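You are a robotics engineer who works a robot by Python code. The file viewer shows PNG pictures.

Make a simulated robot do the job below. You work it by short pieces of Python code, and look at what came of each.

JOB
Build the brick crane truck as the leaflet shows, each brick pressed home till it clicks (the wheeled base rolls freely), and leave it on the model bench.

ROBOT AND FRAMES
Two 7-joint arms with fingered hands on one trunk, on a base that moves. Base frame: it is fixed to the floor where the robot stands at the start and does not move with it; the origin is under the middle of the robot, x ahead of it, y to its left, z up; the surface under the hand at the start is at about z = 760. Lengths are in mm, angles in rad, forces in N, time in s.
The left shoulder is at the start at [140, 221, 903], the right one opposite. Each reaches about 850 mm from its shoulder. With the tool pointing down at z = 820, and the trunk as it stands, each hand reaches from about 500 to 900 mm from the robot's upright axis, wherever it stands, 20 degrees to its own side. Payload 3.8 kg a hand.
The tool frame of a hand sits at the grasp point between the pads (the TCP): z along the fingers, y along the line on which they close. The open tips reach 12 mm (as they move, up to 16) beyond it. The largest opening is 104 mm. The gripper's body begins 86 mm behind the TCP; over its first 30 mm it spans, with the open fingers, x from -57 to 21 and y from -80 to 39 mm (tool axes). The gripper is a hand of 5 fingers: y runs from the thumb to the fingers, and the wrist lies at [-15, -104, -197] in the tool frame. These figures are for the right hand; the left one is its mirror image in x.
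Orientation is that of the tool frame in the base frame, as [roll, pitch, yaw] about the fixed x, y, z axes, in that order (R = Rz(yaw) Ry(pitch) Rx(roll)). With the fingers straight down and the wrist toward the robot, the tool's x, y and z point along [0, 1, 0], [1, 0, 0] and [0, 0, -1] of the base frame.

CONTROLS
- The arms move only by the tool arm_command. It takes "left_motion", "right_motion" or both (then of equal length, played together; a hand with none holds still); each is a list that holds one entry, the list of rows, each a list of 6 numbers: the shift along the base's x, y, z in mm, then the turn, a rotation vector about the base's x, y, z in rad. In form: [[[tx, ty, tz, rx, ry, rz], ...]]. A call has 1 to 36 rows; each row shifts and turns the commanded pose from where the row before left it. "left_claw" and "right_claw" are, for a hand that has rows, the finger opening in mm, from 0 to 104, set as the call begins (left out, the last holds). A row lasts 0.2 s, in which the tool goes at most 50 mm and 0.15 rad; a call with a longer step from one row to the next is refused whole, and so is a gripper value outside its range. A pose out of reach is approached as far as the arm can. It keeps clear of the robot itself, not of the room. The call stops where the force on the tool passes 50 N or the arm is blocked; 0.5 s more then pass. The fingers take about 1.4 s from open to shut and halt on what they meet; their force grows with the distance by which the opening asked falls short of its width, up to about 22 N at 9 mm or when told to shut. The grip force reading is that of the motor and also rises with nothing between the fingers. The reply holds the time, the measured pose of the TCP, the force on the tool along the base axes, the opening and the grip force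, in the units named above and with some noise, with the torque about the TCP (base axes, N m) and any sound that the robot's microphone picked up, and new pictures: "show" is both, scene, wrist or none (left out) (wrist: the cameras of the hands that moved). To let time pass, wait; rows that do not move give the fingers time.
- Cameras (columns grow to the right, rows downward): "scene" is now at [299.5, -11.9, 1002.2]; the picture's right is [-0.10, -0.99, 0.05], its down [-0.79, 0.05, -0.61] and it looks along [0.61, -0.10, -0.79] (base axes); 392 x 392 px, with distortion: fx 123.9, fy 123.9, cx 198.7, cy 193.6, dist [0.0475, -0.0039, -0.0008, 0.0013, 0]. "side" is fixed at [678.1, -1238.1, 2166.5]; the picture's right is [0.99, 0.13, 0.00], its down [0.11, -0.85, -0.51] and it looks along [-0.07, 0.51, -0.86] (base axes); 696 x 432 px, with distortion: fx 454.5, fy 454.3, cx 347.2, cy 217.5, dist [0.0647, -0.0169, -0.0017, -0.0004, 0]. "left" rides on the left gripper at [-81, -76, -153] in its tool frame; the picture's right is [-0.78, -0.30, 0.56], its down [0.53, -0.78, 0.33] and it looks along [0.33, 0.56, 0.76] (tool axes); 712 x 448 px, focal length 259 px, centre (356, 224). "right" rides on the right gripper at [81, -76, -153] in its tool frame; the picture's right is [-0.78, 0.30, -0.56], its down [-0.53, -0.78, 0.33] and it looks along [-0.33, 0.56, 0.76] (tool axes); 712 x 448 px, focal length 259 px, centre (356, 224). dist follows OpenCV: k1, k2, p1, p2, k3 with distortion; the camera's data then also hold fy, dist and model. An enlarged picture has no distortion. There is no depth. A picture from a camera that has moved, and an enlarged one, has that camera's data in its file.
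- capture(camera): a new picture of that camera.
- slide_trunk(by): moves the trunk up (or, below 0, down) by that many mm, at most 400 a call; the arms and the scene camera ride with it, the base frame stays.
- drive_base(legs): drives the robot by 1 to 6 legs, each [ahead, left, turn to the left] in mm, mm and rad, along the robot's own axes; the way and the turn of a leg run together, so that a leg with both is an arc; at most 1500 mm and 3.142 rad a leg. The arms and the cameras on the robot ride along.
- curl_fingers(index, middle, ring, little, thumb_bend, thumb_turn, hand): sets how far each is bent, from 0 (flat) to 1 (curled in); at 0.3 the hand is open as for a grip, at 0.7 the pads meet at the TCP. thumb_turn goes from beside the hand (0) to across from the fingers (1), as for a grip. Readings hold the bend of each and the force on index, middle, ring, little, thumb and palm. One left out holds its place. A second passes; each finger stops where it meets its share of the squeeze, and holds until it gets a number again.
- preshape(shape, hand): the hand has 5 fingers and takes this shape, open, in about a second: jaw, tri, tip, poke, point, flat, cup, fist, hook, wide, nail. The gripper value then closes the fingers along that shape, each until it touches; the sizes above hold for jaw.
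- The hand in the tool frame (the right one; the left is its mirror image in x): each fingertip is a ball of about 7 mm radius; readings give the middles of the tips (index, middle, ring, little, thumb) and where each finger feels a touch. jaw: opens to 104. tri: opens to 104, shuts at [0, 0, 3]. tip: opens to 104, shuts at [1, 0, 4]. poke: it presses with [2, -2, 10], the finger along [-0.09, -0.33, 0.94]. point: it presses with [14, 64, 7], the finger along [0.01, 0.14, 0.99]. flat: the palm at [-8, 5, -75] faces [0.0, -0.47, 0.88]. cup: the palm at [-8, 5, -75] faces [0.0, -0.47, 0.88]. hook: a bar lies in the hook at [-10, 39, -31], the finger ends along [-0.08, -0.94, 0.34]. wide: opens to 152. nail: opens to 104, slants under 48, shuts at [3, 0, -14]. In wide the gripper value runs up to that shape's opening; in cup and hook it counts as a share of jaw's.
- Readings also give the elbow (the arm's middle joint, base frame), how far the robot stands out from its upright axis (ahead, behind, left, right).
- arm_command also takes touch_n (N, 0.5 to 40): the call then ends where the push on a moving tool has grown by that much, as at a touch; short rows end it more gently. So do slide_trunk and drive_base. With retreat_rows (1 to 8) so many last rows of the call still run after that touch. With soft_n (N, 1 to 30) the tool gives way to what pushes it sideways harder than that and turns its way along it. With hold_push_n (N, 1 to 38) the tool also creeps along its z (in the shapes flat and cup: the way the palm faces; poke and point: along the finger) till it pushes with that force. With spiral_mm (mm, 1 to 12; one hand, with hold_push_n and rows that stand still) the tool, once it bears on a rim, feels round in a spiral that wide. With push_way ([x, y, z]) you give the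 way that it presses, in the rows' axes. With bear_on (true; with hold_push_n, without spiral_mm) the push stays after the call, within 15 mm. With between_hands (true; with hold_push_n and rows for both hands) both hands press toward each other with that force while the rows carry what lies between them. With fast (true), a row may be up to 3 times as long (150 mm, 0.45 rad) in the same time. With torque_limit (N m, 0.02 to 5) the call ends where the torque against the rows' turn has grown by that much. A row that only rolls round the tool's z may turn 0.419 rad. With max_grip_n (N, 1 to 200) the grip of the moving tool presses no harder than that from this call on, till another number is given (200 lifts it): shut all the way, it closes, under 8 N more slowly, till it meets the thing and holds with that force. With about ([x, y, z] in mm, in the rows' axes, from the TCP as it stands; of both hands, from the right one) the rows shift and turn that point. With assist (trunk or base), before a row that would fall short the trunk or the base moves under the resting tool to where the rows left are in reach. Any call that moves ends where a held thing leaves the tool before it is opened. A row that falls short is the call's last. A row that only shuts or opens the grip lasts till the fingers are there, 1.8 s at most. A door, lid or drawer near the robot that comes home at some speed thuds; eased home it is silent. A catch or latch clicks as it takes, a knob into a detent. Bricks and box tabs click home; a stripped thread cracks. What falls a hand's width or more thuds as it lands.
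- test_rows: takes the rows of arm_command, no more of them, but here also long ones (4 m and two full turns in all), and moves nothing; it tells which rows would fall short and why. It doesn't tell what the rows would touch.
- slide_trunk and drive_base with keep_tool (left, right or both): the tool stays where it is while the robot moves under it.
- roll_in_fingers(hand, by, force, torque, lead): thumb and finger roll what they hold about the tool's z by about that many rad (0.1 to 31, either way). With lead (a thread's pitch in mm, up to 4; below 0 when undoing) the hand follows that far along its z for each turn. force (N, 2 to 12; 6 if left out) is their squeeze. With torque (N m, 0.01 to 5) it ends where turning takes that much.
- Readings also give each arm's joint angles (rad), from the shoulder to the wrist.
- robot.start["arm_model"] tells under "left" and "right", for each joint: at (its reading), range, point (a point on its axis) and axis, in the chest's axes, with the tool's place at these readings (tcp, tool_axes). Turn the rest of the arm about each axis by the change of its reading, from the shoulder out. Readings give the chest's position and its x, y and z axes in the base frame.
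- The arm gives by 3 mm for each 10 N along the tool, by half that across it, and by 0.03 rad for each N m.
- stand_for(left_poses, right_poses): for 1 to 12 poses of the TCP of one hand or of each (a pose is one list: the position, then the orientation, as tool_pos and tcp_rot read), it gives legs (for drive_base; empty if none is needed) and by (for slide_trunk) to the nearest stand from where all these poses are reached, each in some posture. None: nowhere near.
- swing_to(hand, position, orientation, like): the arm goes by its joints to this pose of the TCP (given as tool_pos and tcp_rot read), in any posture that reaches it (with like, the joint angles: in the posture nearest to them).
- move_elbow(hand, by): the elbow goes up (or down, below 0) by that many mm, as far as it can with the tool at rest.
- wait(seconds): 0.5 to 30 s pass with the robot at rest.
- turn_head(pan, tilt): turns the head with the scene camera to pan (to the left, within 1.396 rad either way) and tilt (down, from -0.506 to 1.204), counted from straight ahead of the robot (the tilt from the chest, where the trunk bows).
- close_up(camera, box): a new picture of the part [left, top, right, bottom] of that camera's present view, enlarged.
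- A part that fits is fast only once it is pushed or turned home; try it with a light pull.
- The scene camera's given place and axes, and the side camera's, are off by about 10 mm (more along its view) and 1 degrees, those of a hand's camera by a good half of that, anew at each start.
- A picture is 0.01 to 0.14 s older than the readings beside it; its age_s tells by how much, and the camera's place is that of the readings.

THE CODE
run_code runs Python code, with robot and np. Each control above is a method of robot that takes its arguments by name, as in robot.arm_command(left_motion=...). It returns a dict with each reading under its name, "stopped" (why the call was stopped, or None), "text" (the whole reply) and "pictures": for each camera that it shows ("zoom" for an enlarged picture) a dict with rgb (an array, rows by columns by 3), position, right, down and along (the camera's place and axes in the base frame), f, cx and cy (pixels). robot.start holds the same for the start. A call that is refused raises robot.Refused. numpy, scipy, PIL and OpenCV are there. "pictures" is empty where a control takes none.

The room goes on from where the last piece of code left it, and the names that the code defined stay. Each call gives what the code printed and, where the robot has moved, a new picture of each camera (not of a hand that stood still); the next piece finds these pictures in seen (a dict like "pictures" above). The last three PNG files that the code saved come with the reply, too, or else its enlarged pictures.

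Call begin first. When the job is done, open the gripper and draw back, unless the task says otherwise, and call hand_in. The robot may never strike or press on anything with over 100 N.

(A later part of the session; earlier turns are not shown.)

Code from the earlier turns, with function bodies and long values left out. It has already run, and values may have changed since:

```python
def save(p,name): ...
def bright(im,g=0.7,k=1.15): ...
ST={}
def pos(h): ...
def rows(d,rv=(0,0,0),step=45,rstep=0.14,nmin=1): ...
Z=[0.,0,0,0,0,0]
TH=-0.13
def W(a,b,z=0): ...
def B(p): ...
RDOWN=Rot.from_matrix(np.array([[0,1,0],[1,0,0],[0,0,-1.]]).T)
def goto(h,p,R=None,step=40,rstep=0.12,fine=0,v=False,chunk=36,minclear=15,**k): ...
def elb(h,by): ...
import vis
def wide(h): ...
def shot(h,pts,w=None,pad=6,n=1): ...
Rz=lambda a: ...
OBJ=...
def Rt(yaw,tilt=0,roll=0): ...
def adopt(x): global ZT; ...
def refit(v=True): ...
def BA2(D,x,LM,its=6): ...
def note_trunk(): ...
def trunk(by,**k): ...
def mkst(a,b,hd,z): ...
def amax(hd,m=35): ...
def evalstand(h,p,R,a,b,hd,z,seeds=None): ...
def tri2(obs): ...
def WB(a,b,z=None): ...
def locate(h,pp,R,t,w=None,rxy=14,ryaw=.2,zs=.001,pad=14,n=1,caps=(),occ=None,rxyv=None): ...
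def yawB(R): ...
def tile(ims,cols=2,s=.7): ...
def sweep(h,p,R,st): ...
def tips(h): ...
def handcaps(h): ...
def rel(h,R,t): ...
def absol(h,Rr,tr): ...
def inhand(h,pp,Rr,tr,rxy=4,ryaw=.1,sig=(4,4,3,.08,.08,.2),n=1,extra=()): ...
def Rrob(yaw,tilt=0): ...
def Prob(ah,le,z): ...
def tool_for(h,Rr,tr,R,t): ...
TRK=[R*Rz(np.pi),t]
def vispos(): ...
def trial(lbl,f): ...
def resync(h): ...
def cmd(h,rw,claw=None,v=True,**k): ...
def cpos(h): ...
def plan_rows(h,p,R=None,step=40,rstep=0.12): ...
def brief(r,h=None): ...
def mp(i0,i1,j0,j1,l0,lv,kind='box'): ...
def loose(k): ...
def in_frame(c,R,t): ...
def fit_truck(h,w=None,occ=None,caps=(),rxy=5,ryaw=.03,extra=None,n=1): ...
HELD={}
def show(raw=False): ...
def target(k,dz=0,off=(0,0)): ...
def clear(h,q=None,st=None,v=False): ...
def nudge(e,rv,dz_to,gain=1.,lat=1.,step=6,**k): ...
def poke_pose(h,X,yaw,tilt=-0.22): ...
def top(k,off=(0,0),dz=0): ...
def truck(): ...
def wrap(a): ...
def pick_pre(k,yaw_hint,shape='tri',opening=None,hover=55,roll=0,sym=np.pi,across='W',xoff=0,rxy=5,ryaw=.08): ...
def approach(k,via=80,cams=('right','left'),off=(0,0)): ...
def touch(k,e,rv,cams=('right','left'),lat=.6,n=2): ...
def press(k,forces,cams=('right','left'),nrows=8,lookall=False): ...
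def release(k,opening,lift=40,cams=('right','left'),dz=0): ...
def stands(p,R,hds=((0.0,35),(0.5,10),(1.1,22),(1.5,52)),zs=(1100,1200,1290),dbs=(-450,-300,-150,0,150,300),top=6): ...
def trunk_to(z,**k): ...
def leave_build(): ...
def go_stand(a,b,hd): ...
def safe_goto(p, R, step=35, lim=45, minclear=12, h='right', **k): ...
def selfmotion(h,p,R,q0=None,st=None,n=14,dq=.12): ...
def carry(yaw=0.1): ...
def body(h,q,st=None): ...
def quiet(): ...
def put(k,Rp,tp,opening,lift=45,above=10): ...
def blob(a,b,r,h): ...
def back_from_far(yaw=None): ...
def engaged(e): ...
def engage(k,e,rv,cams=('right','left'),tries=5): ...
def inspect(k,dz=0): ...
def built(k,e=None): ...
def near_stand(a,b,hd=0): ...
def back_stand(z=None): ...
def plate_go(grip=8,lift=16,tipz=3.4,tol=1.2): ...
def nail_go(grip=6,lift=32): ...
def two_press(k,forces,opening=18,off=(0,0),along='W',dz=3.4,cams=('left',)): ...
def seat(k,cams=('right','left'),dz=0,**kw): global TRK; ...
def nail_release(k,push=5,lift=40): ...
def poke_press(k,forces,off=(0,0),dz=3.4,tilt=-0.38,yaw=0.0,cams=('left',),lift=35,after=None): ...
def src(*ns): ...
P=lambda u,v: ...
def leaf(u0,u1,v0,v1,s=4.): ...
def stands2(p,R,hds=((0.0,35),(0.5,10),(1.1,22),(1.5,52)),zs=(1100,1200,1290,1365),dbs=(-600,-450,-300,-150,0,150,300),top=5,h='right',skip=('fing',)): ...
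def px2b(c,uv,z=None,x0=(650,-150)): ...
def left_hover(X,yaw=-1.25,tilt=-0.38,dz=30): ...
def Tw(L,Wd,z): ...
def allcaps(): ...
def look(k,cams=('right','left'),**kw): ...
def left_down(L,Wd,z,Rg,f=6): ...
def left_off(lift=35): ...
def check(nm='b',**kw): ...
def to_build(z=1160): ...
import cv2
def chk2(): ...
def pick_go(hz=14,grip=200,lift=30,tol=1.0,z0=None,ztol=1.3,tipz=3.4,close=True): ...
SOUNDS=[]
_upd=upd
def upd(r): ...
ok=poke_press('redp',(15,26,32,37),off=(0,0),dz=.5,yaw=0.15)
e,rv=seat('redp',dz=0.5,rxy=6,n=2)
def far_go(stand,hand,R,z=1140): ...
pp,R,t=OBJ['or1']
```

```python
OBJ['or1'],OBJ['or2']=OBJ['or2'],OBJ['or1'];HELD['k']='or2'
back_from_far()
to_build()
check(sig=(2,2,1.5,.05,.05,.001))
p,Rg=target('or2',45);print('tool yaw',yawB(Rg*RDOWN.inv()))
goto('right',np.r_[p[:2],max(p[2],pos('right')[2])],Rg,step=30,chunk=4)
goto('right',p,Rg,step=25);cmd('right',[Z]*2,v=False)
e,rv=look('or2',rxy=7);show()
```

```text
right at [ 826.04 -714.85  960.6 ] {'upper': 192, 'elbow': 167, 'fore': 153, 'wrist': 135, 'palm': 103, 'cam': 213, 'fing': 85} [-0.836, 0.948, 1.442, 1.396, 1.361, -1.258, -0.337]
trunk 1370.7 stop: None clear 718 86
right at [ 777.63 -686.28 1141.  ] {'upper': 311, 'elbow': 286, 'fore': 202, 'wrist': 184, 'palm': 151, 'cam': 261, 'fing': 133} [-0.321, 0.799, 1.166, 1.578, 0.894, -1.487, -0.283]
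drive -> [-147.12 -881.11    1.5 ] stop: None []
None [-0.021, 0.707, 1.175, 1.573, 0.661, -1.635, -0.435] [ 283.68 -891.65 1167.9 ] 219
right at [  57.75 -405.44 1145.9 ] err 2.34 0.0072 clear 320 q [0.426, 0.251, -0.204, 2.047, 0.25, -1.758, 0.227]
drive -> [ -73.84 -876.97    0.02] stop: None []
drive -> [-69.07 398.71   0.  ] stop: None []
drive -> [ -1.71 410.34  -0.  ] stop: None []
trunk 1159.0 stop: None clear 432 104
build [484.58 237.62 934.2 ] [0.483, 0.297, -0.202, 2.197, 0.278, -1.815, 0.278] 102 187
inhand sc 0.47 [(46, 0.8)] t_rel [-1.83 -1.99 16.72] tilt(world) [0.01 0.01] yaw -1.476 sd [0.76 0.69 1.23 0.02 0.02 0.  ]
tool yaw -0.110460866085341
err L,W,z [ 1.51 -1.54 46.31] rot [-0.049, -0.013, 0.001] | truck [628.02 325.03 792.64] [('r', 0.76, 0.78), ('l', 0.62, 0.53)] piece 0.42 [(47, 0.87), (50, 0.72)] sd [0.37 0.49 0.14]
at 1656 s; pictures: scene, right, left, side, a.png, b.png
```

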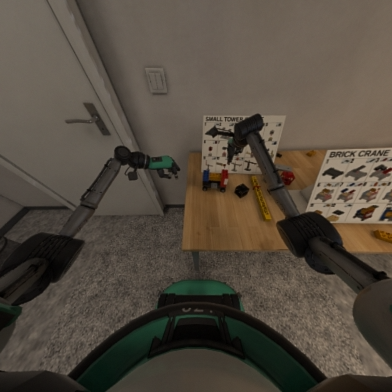

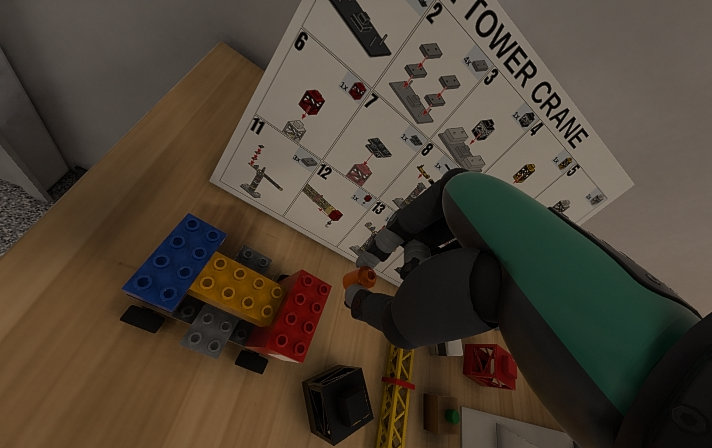

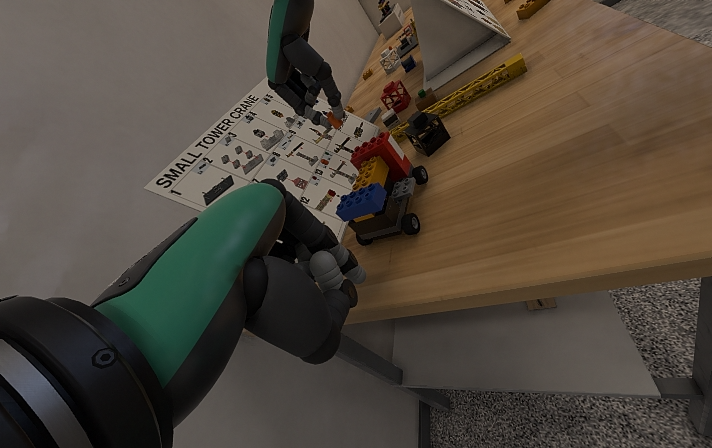

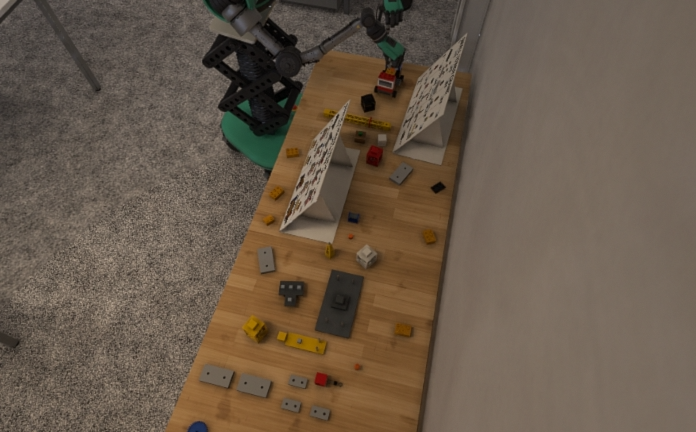

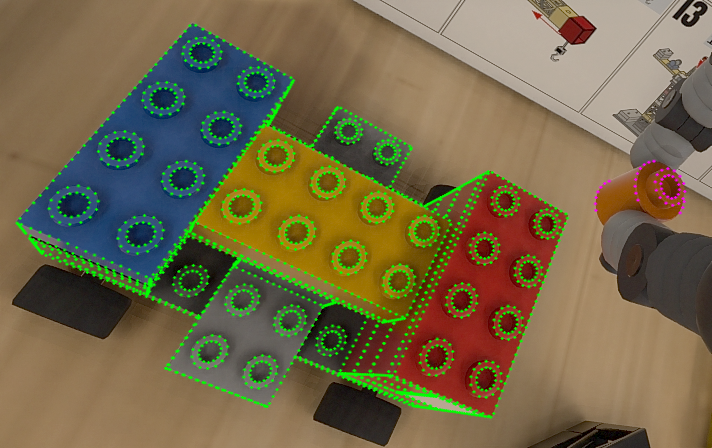

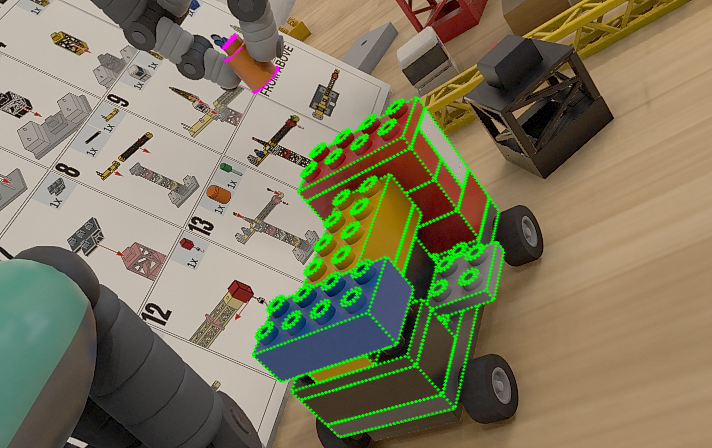

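```python
Rl=left_hover(Tw(-48,0,51.6+7.5),dz=30)
left_down(-48,0,51.6,Rl,f=5)
e,rv=look('or2',rxy=6,n=2,tilts=(0,),sig=(3,3,2,.05,.05,.1))
nudge(e,rv*[.5,.5,0],20);e,rv=look('or2',n=2,tilts=(0,),sig=(3,3,2,.05,.05,.1))
def show2():
    Rp,tp=HELD['last'];pp=loose(HELD['k']);ims=[]
    for h in ('right','left'):
        c=shot(h,Rp.apply(vis.corners(pp))+tp+[0,0,-4],pad=10)
        ims.append(cv2.resize(bright(c.rgb.astype(np.uint8)),None,fx=1,fy=1)[:448,:712])
    hh=min(i.shape[0] for i in ims);save(np.hstack([i[:hh] for i in ims]),'c.png')
show();show2()
```

```text
left at [635.89 374.7  884.4 ] err 1.17 0.0040 clear 105 q [1.023, 0.145, -0.578, 1.04, 1.328, -1.094, -0.96]
truck by left [627.49 325.81 792.13] 0.71 [(2063, 0.7)] move [ -1.68   0.58 -18.45]
left tip off [ -0.22   0.25 -11.11] 0.71 [(1929, 0.68)]
left t 1666.3 B [634.62 374.43 852.1 ] F [-0.2, 0.3, 6.5] M [-0.05, 0.03, 0.0] open 0.0 ff [6.5, 0.0, 0.1, 0.0, 0.0, 0.0] stop: 
tip in truck [-46.6   0.7  57.2] [627.92 325.65 792.47] [(1864, 0.65)]
err L,W,z [ 1.16 -2.71 47.03] rot [-0.053, 0.001, 0.001] | truck [627.56 323.77 791.94] [('r', 0.72, 0.76), ('l', 0.68, 0.58)] piece 0.44 [(53, 0.83), (53, 0.81)] sd [0.4  0.41 0.13]
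err L,W,z [ 2.23  0.22 19.23] rot [-0.005, 0.01, 0.001] | truck [627.52 326.94 791.99] [('r', 0.74, 0.8), ('l', 0.56, 0.63)] piece 0.46 [(50, 0.78), (49, 0.69)] sd [0.46 0.52 0.19]
at 1669 s; pictures: scene, right, left, side, a.png, b.png, c.png
```

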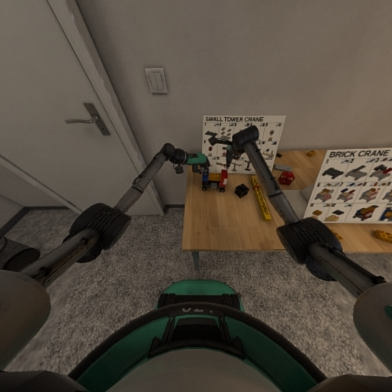

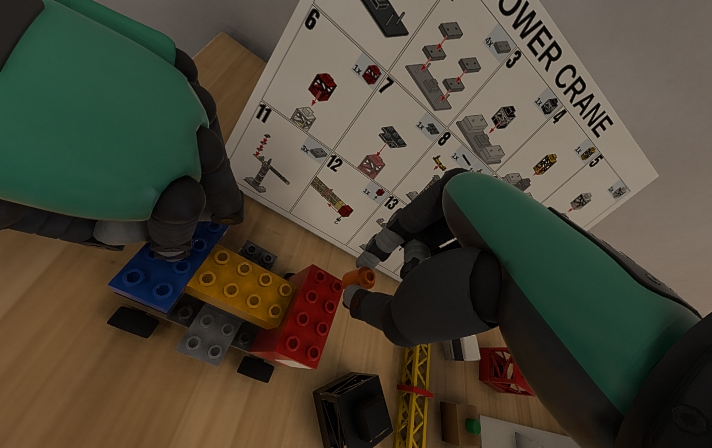

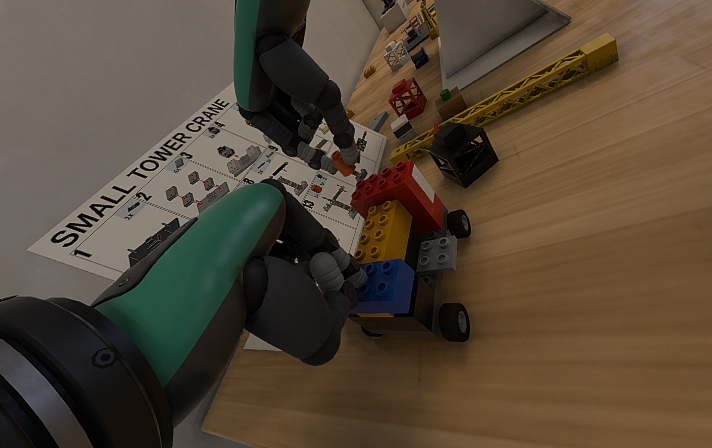

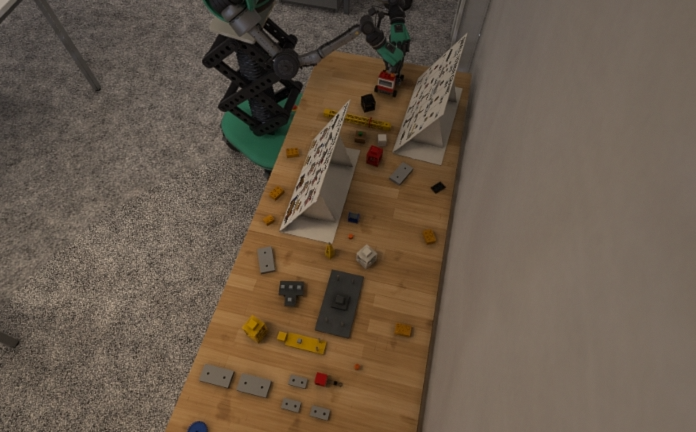

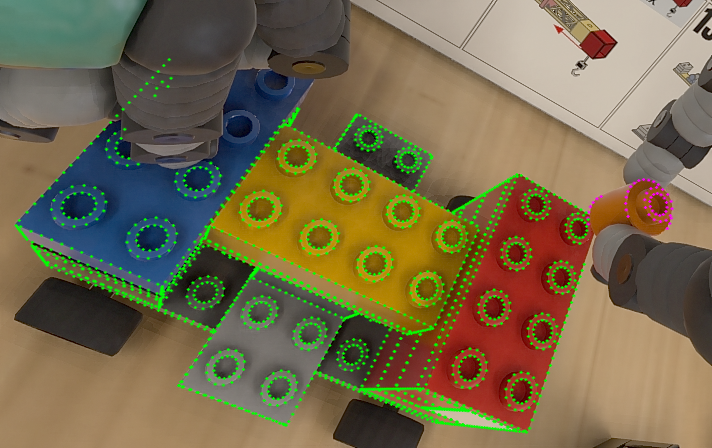

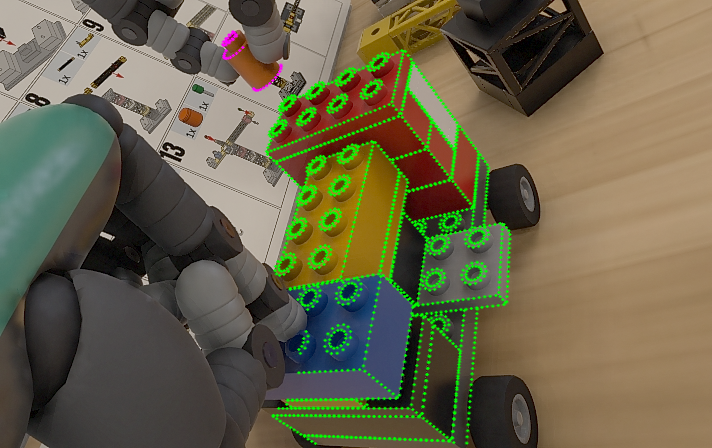

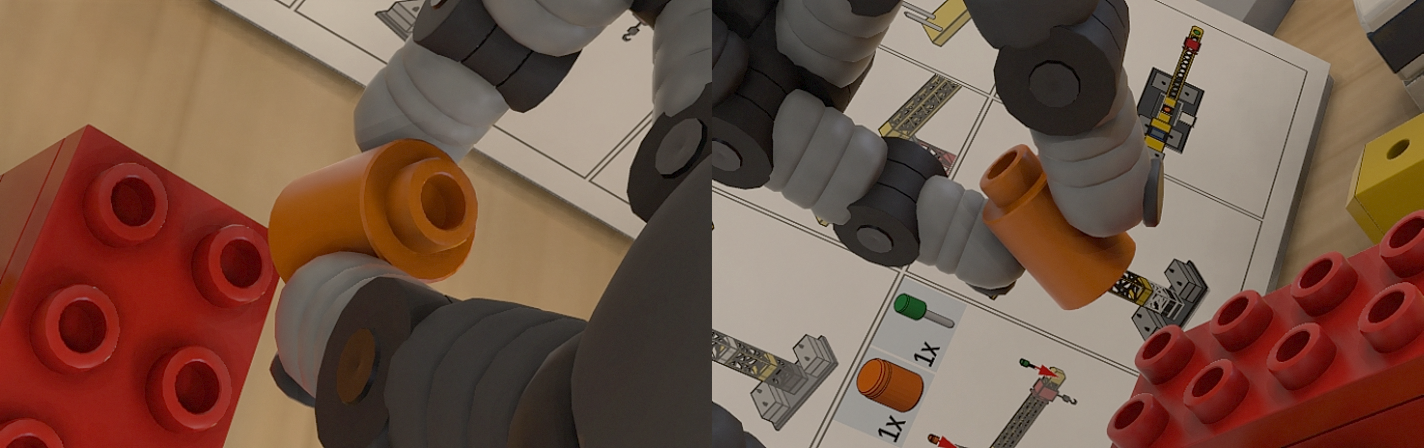

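```python
def rcaps():
    return [(c,r*.72) for c,r in handcaps('right')]+(handcaps('left') if np.linalg.norm(pos('left')-TRK[1])<170 else [])
def lookr(k,n=2): return look(k,n=n,tilts=(0,),sig=(3,3,2,.04,.04,.1),caps=rcaps())
e,rv=lookr('or2')
nudge(e,rv*[.4,.4,0],11);e,rv=lookr('or2')
nudge(e,rv*[.3,.3,0],7.2,lat=.8);e,rv=lookr('or2')
show();show2()
```

```text
err L,W,z [ 2.24  0.49 19.16] rot [0.004, 0.013, 0.001] | truck [627.5  326.94 791.97] [('r', 0.73, 0.79), ('l', 0.7, 0.62)] piece 0.45 [(59, 0.78), (57, 0.68)] sd [0.43 0.44 0.17]
err L,W,z [-4.61 -0.08 11.07] rot [0.004, 0.001, 0.001] | truck [626.56 322.17 791.69] [('r', 0.48, 0.78), ('l', 0.67, 0.65)] piece 0.45 [(57, 0.82), (57, 0.74)] sd [0.45 0.43 0.19]
err L,W,z [4.04 1.84 5.27] rot [0.009, -0.008, 0.003] | truck [628.51 326.84 792.46] [('r', 0.4, 0.8), ('l', 0.16, 0.24)] piece 0.46 [(63, 0.79), (66, 0.33)] sd [0.35 0.43 0.25]
at 1672 s; pictures: scene, right, side, a.png, b.png, c.png
```

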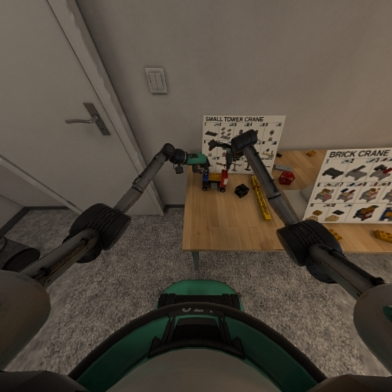

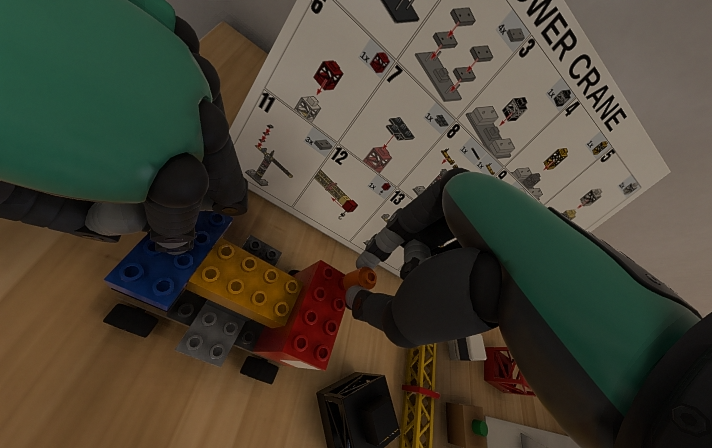

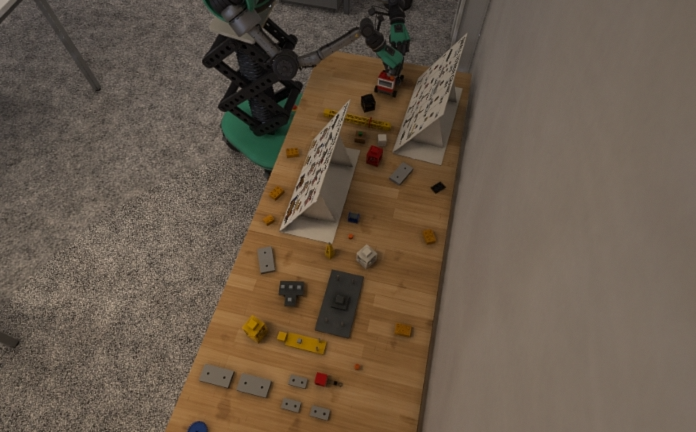

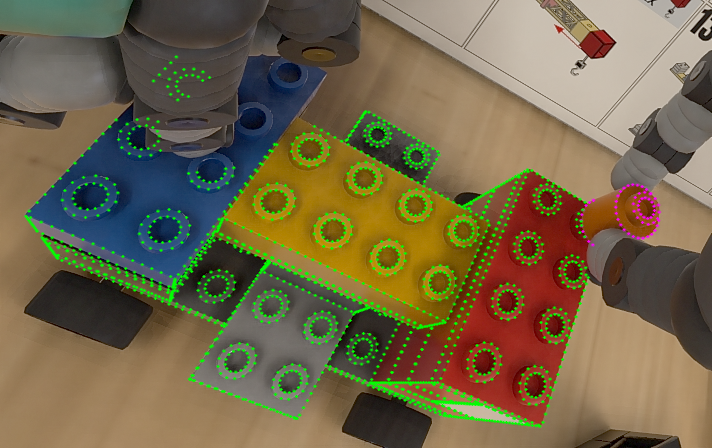

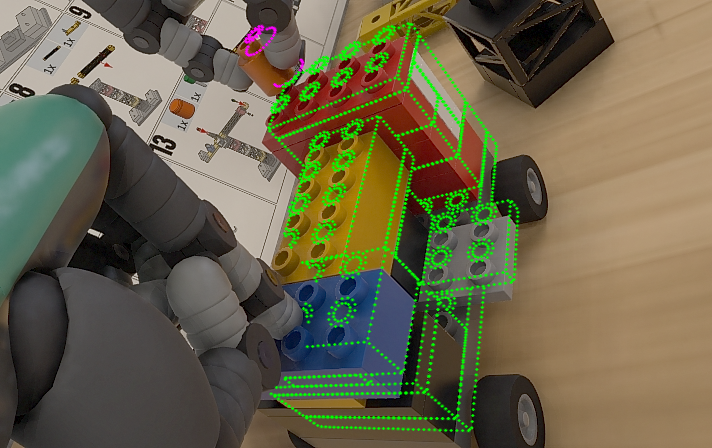

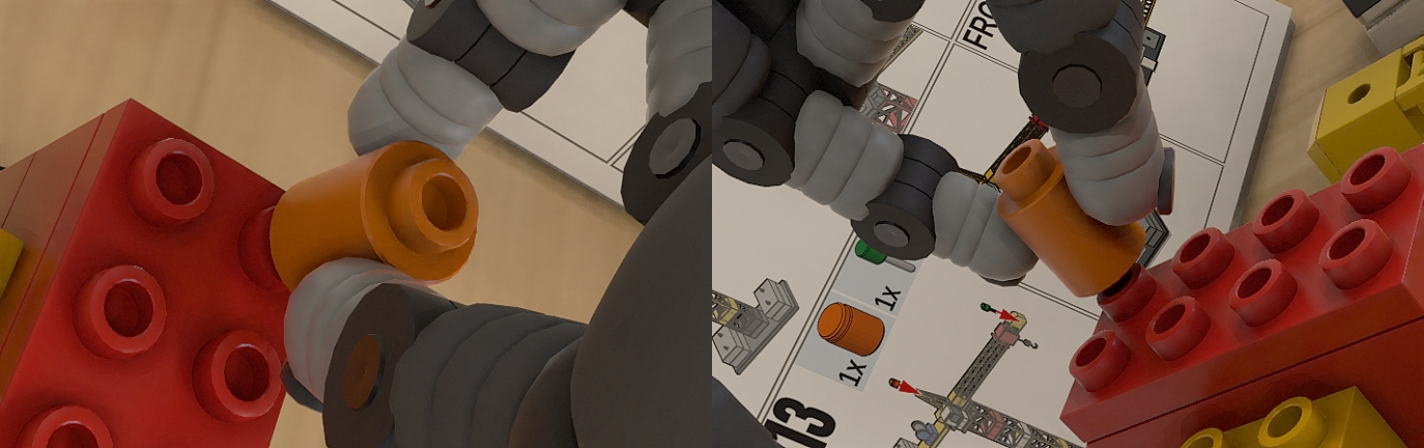

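```python
def both():
    out=[]
    for h in ('right','left'):
        R1,t1,c,sc,info=fit_truck(h,None,None,allcaps(),rxy=8);out.append((h,B(t1).round(1).tolist(),round(yawB(R1),4),info[0][1]))
    print(out,B(pos('right')).round(1),B(cpos('right')).round(1),ST['right_joint angles'])
both()
def lookr(k,n=2): return look(k,n=n,tilts=(0,),sig=(3,3,2,.04,.04,.1),caps=rcaps(),rxy=7,pr=4)
e,rv=lookr('or2');e,rv=lookr('or2')
cmd('right',[Z]*3,v=False);both();e,rv=lookr('or2');show()
```

```text
[('right', [628.5, 326.9, 792.4], -1.6801, 0.79), ('left', [626.8, 328.1, 792.1], -1.6777, 0.64)] [647.6 265.3 878.2] [647.2 266.5 879.5] [0.841, 0.215, -0.447, 1.478, 0.143, -1.44, 0.508]
err L,W,z [3.31 1.1  6.75] rot [0.013, -0.013, 0.003] | truck [628.49 326.85 792.46] [('r', 0.7, 0.79), ('l', 0.68, 0.64)] piece 0.46 [(63, 0.78), (66, 0.77)] sd [0.37 0.4  0.18]
err L,W,z [3.4  1.2  6.74] rot [0.016, -0.017, 0.003] | truck [628.49 326.86 792.45] [('r', 0.7, 0.79), ('l', 0.66, 0.64)] piece 0.45 [(63, 0.79), (66, 0.73)] sd [0.34 0.37 0.18]
[('right', [628.4, 326.2, 792.4], -1.68, 0.78), ('left', [626.8, 327.5, 792.1], -1.6774, 0.65)] [647.8 265.4 878.1] [647.2 266.5 879.5] [0.841, 0.215, -0.447, 1.478, 0.143, -1.44, 0.508]
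err L,W,z [2.37 1.32 6.84] rot [0.01, -0.016, 0.003] | truck [628.43 326.17 792.37] [('r', 0.72, 0.78), ('l', 0.64, 0.63)] piece 0.45 [(62, 0.81), (63, 0.73)] sd [0.33 0.38 0.19]
at 1674 s; pictures: scene, side, a.png, b.png
```

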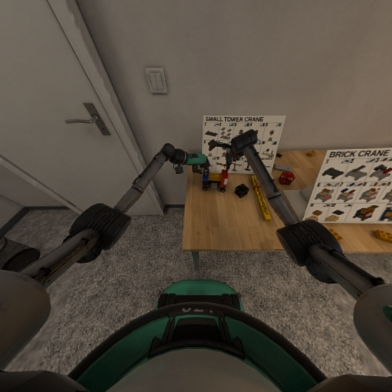

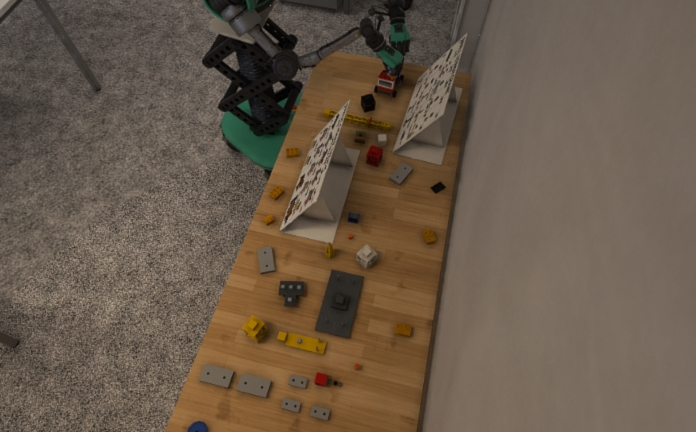

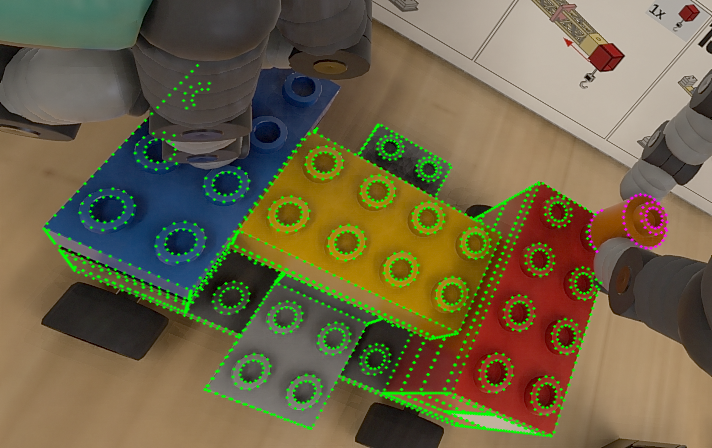

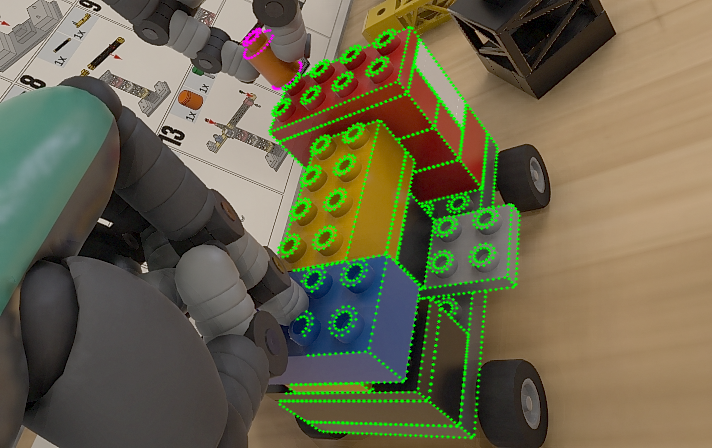

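```python
r=cmd('left',[Z]*5,hold_push_n=5,push_way=[0,0,-1])
r=cmd('left',[Z]*3)
for i in range(3):
    upd(robot.wait(seconds=1));both();print(ST['left_wrist_force'],B(pos('left')))
e,rv=lookr('or2');quiet()
```

```text
left t 1674.9 B [635.18 375.51 851.3 ] F [-0.8, -0.4, 6.0] M [-0.05, 0.04, -0.01] open 0.0 ff [6.2, 0.1, 0.0, 0.0, 0.0, 0.1] stop: 
left t 1675.9 B [635.   375.38 851.5 ] F [-0.8, 0.1, 6.5] M [-0.06, 0.04, -0.03] open 0.0 ff [6.2, 0.0, 0.0, 0.0, 0.0, 0.0] stop: 
[('right', [628.4, 325.9, 792.4], -1.6798, 0.79), ('left', [626.6, 327.0, 792.0], -1.6778, 0.64)] [647.5 265.5 878.4] [647.2 266.5 879.5] [0.841, 0.215, -0.447, 1.478, 0.143, -1.44, 0.508]
[-1.2, -0.7, 5.0] [635.2 374.6 852.3]
[('right', [628.4, 325.7, 792.3], -1.6798, 0.8), ('left', [626.6, 327.0, 792.1], -1.6774, 0.65)] [647.6 265.5 878.3] [647.2 266.5 879.5] [0.841, 0.215, -0.447, 1.478, 0.143, -1.44, 0.508]
[0.6, -0.5, 5.3] [635.59 374.66 852.1 ]
[('right', [628.4, 326.1, 792.3], -1.6798, 0.78), ('left', [626.7, 327.3, 792.1], -1.6775, 0.64)] [647.7 265.5 878.2] [647.2 266.5 879.5] [0.841, 0.215, -0.447, 1.478, 0.143, -1.44, 0.508]
[0.8, -0.1, 5.1] [634.9  376.08 851.  ]
err L,W,z [2.2  1.05 6.97] rot [0.006, -0.015, 0.003] | truck [628.39 326.07 792.33] [('r', 0.72, 0.79), ('l', 0.65, 0.63)] piece 0.44 [(61, 0.77), (63, 0.73)] sd [0.35 0.4  0.18]
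at 1680 s; pictures: scene, side
```

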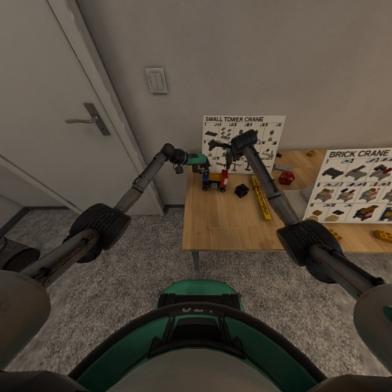

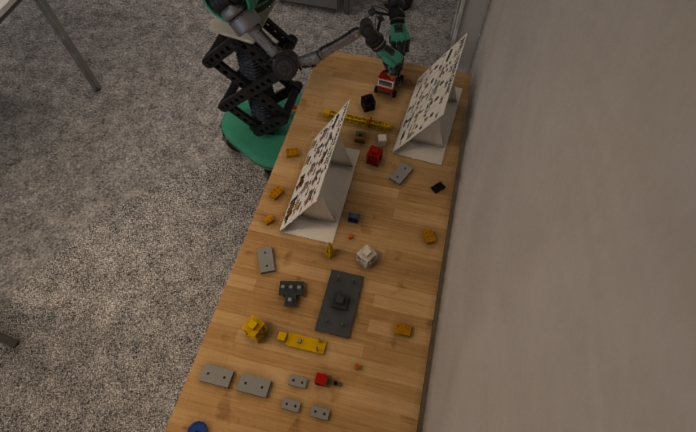

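```python
for i in range(4):
    if np.linalg.norm(e[:2])<.9: break
    nudge(e,rv*0,7.,lat=.7);e,rv=lookr('or2');both()
show2()
```

```text
err L,W,z [-1.77 -1.07  8.96] rot [0.01, -0.021, -0.0] | truck [626.76 324.24 791.64] [('r', 0.66, 0.78), ('l', 0.62, 0.64)] piece 0.44 [(59, 0.73), (59, 0.51)] sd [0.44 0.45 0.24]
[('right', [626.8, 324.2, 791.7], -1.677, 0.78), ('left', [628.3, 325.1, 793.1], -1.6777, 0.63)] [646.6 267.1 880.3] [646.9 267.4 879.1] [0.84, 0.213, -0.449, 1.478, 0.141, -1.438, 0.511]
err L,W,z [1.78 1.2  5.28] rot [0.002, -0.008, 0.0] | truck [627.84 324.69 792.7 ] [('r', 0.72, 0.8), ('l', 0.66, 0.65)] piece 0.44 [(60, 0.78), (59, 0.86)] sd [0.41 0.41 0.19]
[('right', [627.8, 324.7, 792.7], -1.6775, 0.79), ('left', [628.3, 326.4, 793.1], -1.6768, 0.64)] [647.5 266.4 877.9] [647.4 266.  877.9] [0.84, 0.215, -0.447, 1.475, 0.143, -1.435, 0.508]
err L,W,z [-1.67 -0.29  7.37] rot [0.001, -0.012, 0.001] | truck [627.76 322.39 792.97] [('r', 0.68, 0.78), ('l', 0.66, 0.63)] piece 0.45 [(60, 0.82), (62, 0.74)] sd [0.39 0.43 0.19]
[('right', [627.7, 322.4, 793.0], -1.6782, 0.79), ('left', [627.9, 323.7, 793.1], -1.6779, 0.65)] [646.  267.3 879.1] [646.6 267.5 879.5] [0.84, 0.213, -0.447, 1.482, 0.141, -1.442, 0.51]
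err L,W,z [-1.15 -0.24  6.38] rot [0.007, -0.014, 0.001] | truck [627.23 321.75 791.6 ] [('r', 0.69, 0.78), ('l', 0.68, 0.67)] piece 0.45 [(57, 0.84), (57, 0.79)] sd [0.36 0.4  0.19]
[('right', [627.2, 321.8, 791.6], -1.6782, 0.77), ('left', [627.6, 322.9, 792.2], -1.6795, 0.64)] [647.  266.7 878.6] [646.4 266.3 878.9] [0.84, 0.215, -0.447, 1.48, 0.143, -1.438, 0.51]
at 1684 s; pictures: scene, side, c.png
```

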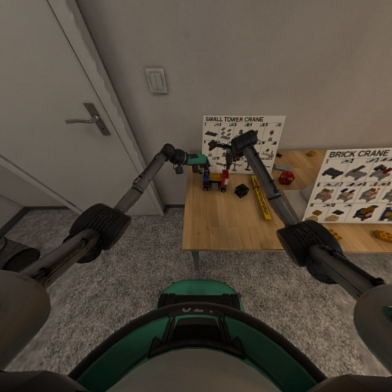

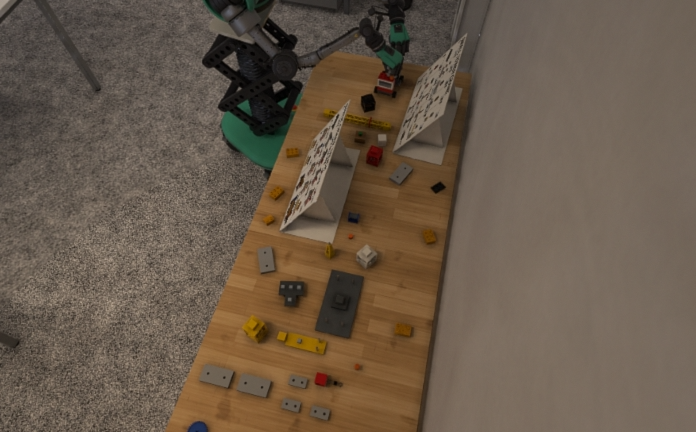

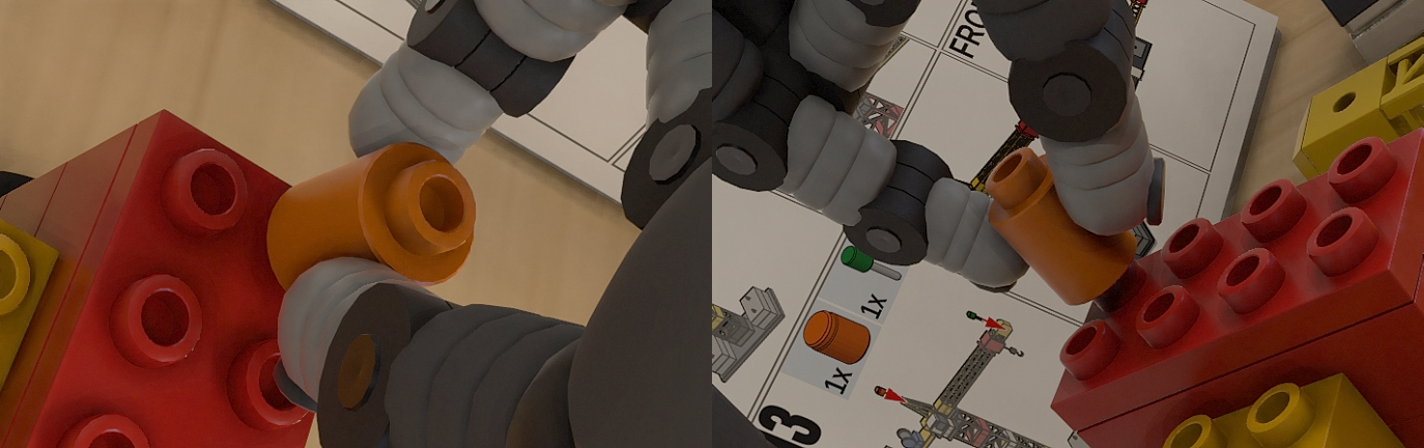

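```python
r=cmd('left',[[0,0,-0.4,0,0,0],Z,Z])
print(r['text'][-400:])
e,rv=lookr('or2');both();print(B(pos('left')),ST['left_wrist_force'])
for i in range(3):
    if np.linalg.norm(e[:2])<.7: break
    nudge(e,rv*0,7.,lat=.7);e,rv=lookr('or2');both();print(B(pos('left')),ST['left_wrist_force'])
quiet()
```

```text
left t 1685.1 B [632.71 374.38 851.  ] F [-2.1, 0.2, 3.4] M [-0.01, 0.04, -0.03] open 0.0 ff [4.5, 0.1, 0.1, 0.1, 0.0, 0.1] stop: 
438, 0.51]
right_elbow: [271.6, 107.1, 948.4]
left joints allow a turn about the tool's z of: [0.349, -2.793]
trunk travel left (down, up): [-230.0, 226.0]
robot x, y, heading: [51.0, 407.1, -0.132]
stands out: [689.0, 358.0, 317.0, 341.0]
chest position: [60.1, 407.1, 1158.2]
chest axes: [[0.9824, -0.1299, -0.1344], [0.1311, 0.9914, 0.0], [0.1332, -0.0176, 0.9909]]
head pan, tilt: [-0.002, 0.749]
err L,W,z [-1.34  0.22  6.55] rot [0.006, -0.012, 0.001] | truck [626.78 321.75 791.51] [('r', 0.69, 0.78), ('l', 0.68, 0.65)] piece 0.45 [(57, 0.84), (57, 0.86)] sd [0.37 0.41 0.19]
[('right', [626.8, 321.7, 791.5], -1.6784, 0.78), ('left', [627.6, 322.9, 792.2], -1.6793, 0.63)] [647.  266.9 878.6] [646.4 266.3 878.9] [0.84, 0.215, -0.447, 1.48, 0.143, -1.438, 0.51]
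[632.71 374.38 851.  ] [-2.1, 0.2, 3.4]
err L,W,z [ 0.23 -0.02  6.46] rot [0.004, -0.011, 0.002] | truck [627.6  322.23 791.75] [('r', 0.7, 0.78), ('l', 0.69, 0.64)] piece 0.44 [(61, 0.79), (59, 0.85)] sd [0.37 0.39 0.18]
[('right', [627.6, 322.2, 791.7], -1.6792, 0.78), ('left', [627.7, 323.3, 792.2], -1.6806, 0.65)] [646.7 265.2 878.8] [646.5 265.7 879.1] [0.838, 0.216, -0.445, 1.484, 0.145, -1.44, 0.508]
[633.   374.42 851.1 ] [-1.8, 0.5, 5.5]
at 1686 s; pictures: scene, side
```

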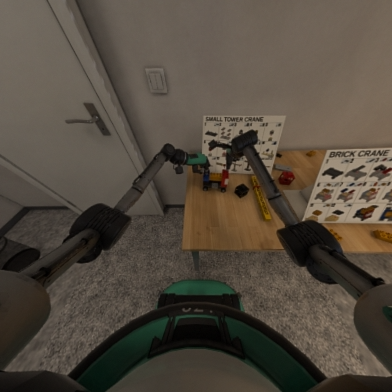

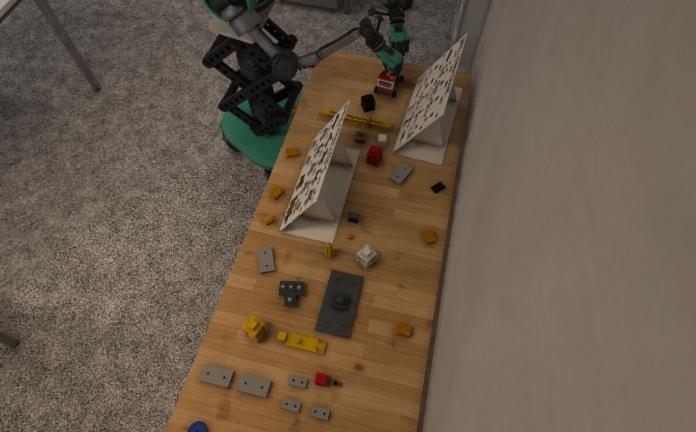

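```python
r=cmd('right',rows([0,0,-(e[2]+.5)],step=1),touch_n=1.8)
e,rv=lookr('or2');show();show2()
```

```text
right t 1687.7 B [646.53 265.55 877.2 ] F [-0.7, -0.1, 0.2] M [0.03, -0.01, 0.0] open 11.8 ff [5.4, 0.0, 0.0, 0.0, 5.0, 0.1] stop: stopped in row 6 (right hand): the force on the tool changed by as much as was asked; the commanded pose now lies on the row's line, as far along as the tool got
err L,W,z [0.1  0.03 3.43] rot [-0.006, -0.022, 0.003] | truck [628.1  321.94 792.99] [('r', 0.7, 0.76), ('l', 0.65, 0.65)] piece 0.44 [(61, 0.82), (59, 0.66)] sd [0.36 0.38 0.21]
at 1688 s; pictures: scene, right, side, a.png, b.png, c.png
```

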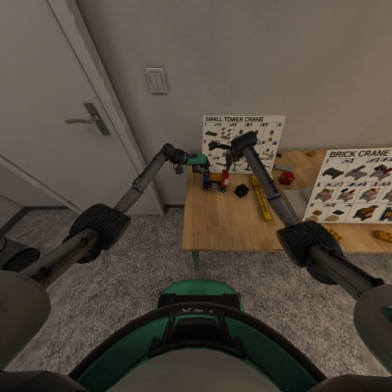

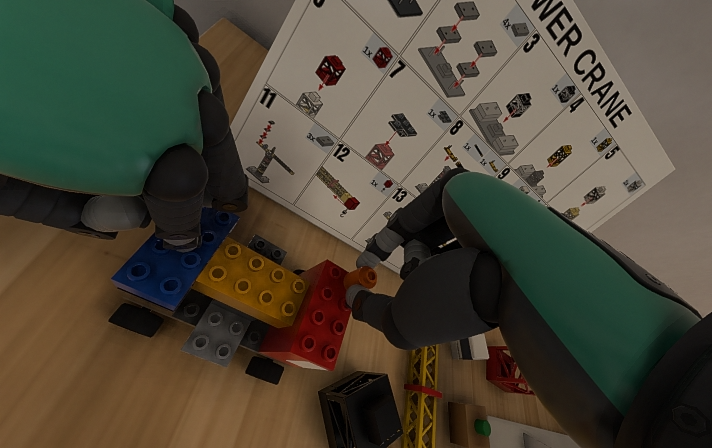

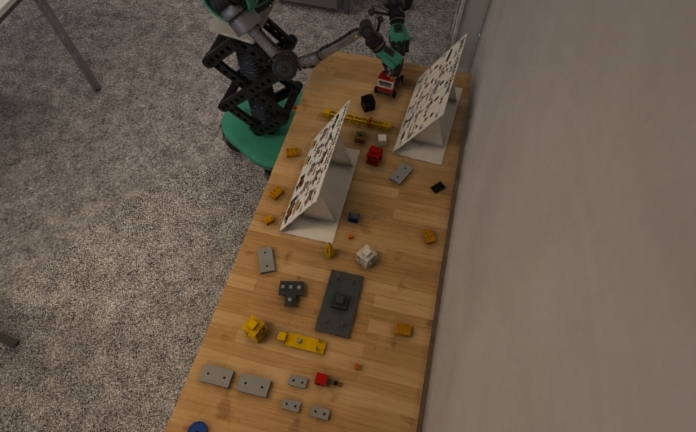

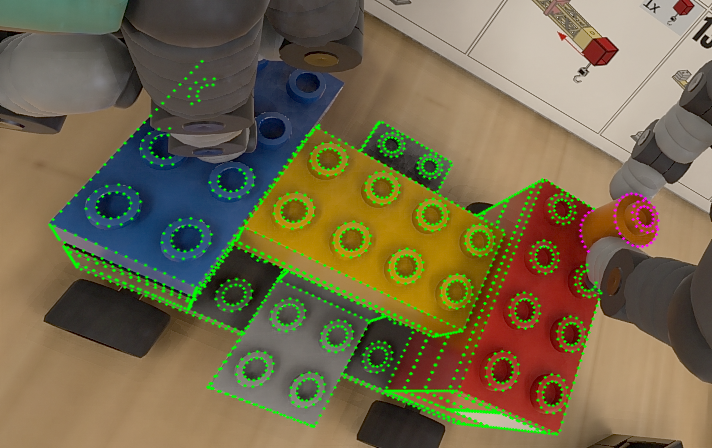

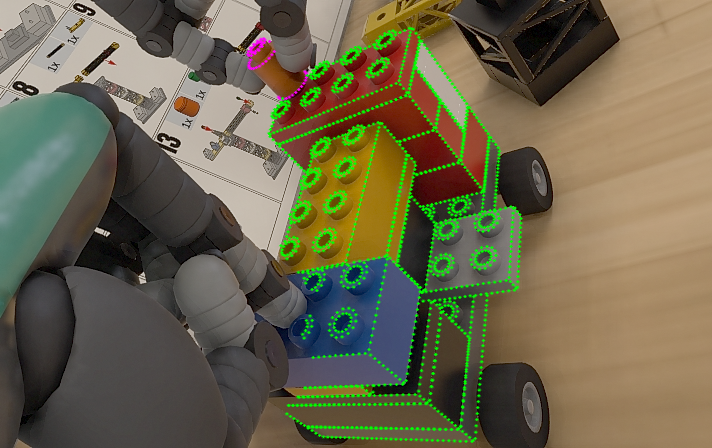

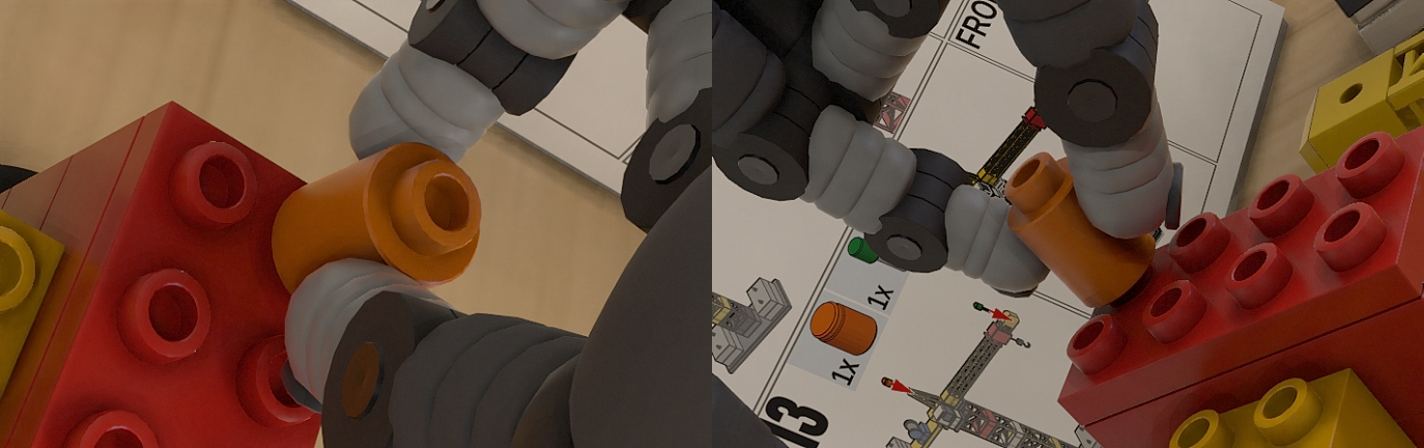

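```python
def pressr(k,forces):
    for f in forces:
        r=cmd('right',[Z]*7,hold_push_n=f,push_way=[0,0,-1]);ok='click' in r['text']
        e,rv=lookr(k)
        if ok or r['stopped'] or abs(rv[1])>.12 or abs(rv[0])>.12: break
    return ok,e,rv
ok,e,rv=pressr('or2',(3,5,7));print(ok,ST['left_wrist_force']);show2()
```

```text
right t 1689.4 B [646.72 265.68 874.6 ] F [0.3, 0.1, 2.1] M [-0.01, -0.05, 0.03] open 11.3 ff [12.0, 0.0, 0.0, 0.0, 11.5, 0.0] stop: 
err L,W,z [-0.32  0.81  2.89] rot [-0.016, -0.031, 0.001] | truck [626.66 322.16 791.73] [('r', 0.69, 0.77), ('l', 0.63, 0.65)] piece 0.4 [(60, 0.75), (59, 0.75)] sd [0.43 0.43 0.21]
right t 1691.0 B [647.85 265.52 871.6 ] F [-0.5, -1.1, 3.7] M [0.0, 0.0, -0.05] open 10.5 ff [11.5, 0.1, 0.0, 0.0, 11.9, 0.1] stop: 
err L,W,z [0.42 0.48 0.6 ] rot [-0.021, -0.037, 0.002] | truck [626.68 323.32 793.16] [('r', 0.68, 0.77), ('l', 0.63, 0.64)] piece 0.43 [(58, 0.78), (55, 0.67)] sd [0.34 0.4  0.22]
right t 1692.6 B [647.75 265.51 871.5 ] F [0.1, 0.4, 7.1] M [0.07, 0.08, -0.03] open 10.5 ff [11.6, 0.1, 0.0, 0.0, 15.2, 0.0] stop: 
err L,W,z [0.36 0.25 0.69] rot [-0.024, -0.03, 0.002] | truck [626.66 323.36 793.2 ] [('r', 0.68, 0.77), ('l', 0.62, 0.64)] piece 0.41 [(58, 0.79), (54, 0.72)] sd [0.32 0.4  0.22]
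False [0.6, -0.1, 1.0]
at 1693 s; pictures: scene, right, side, c.png
```

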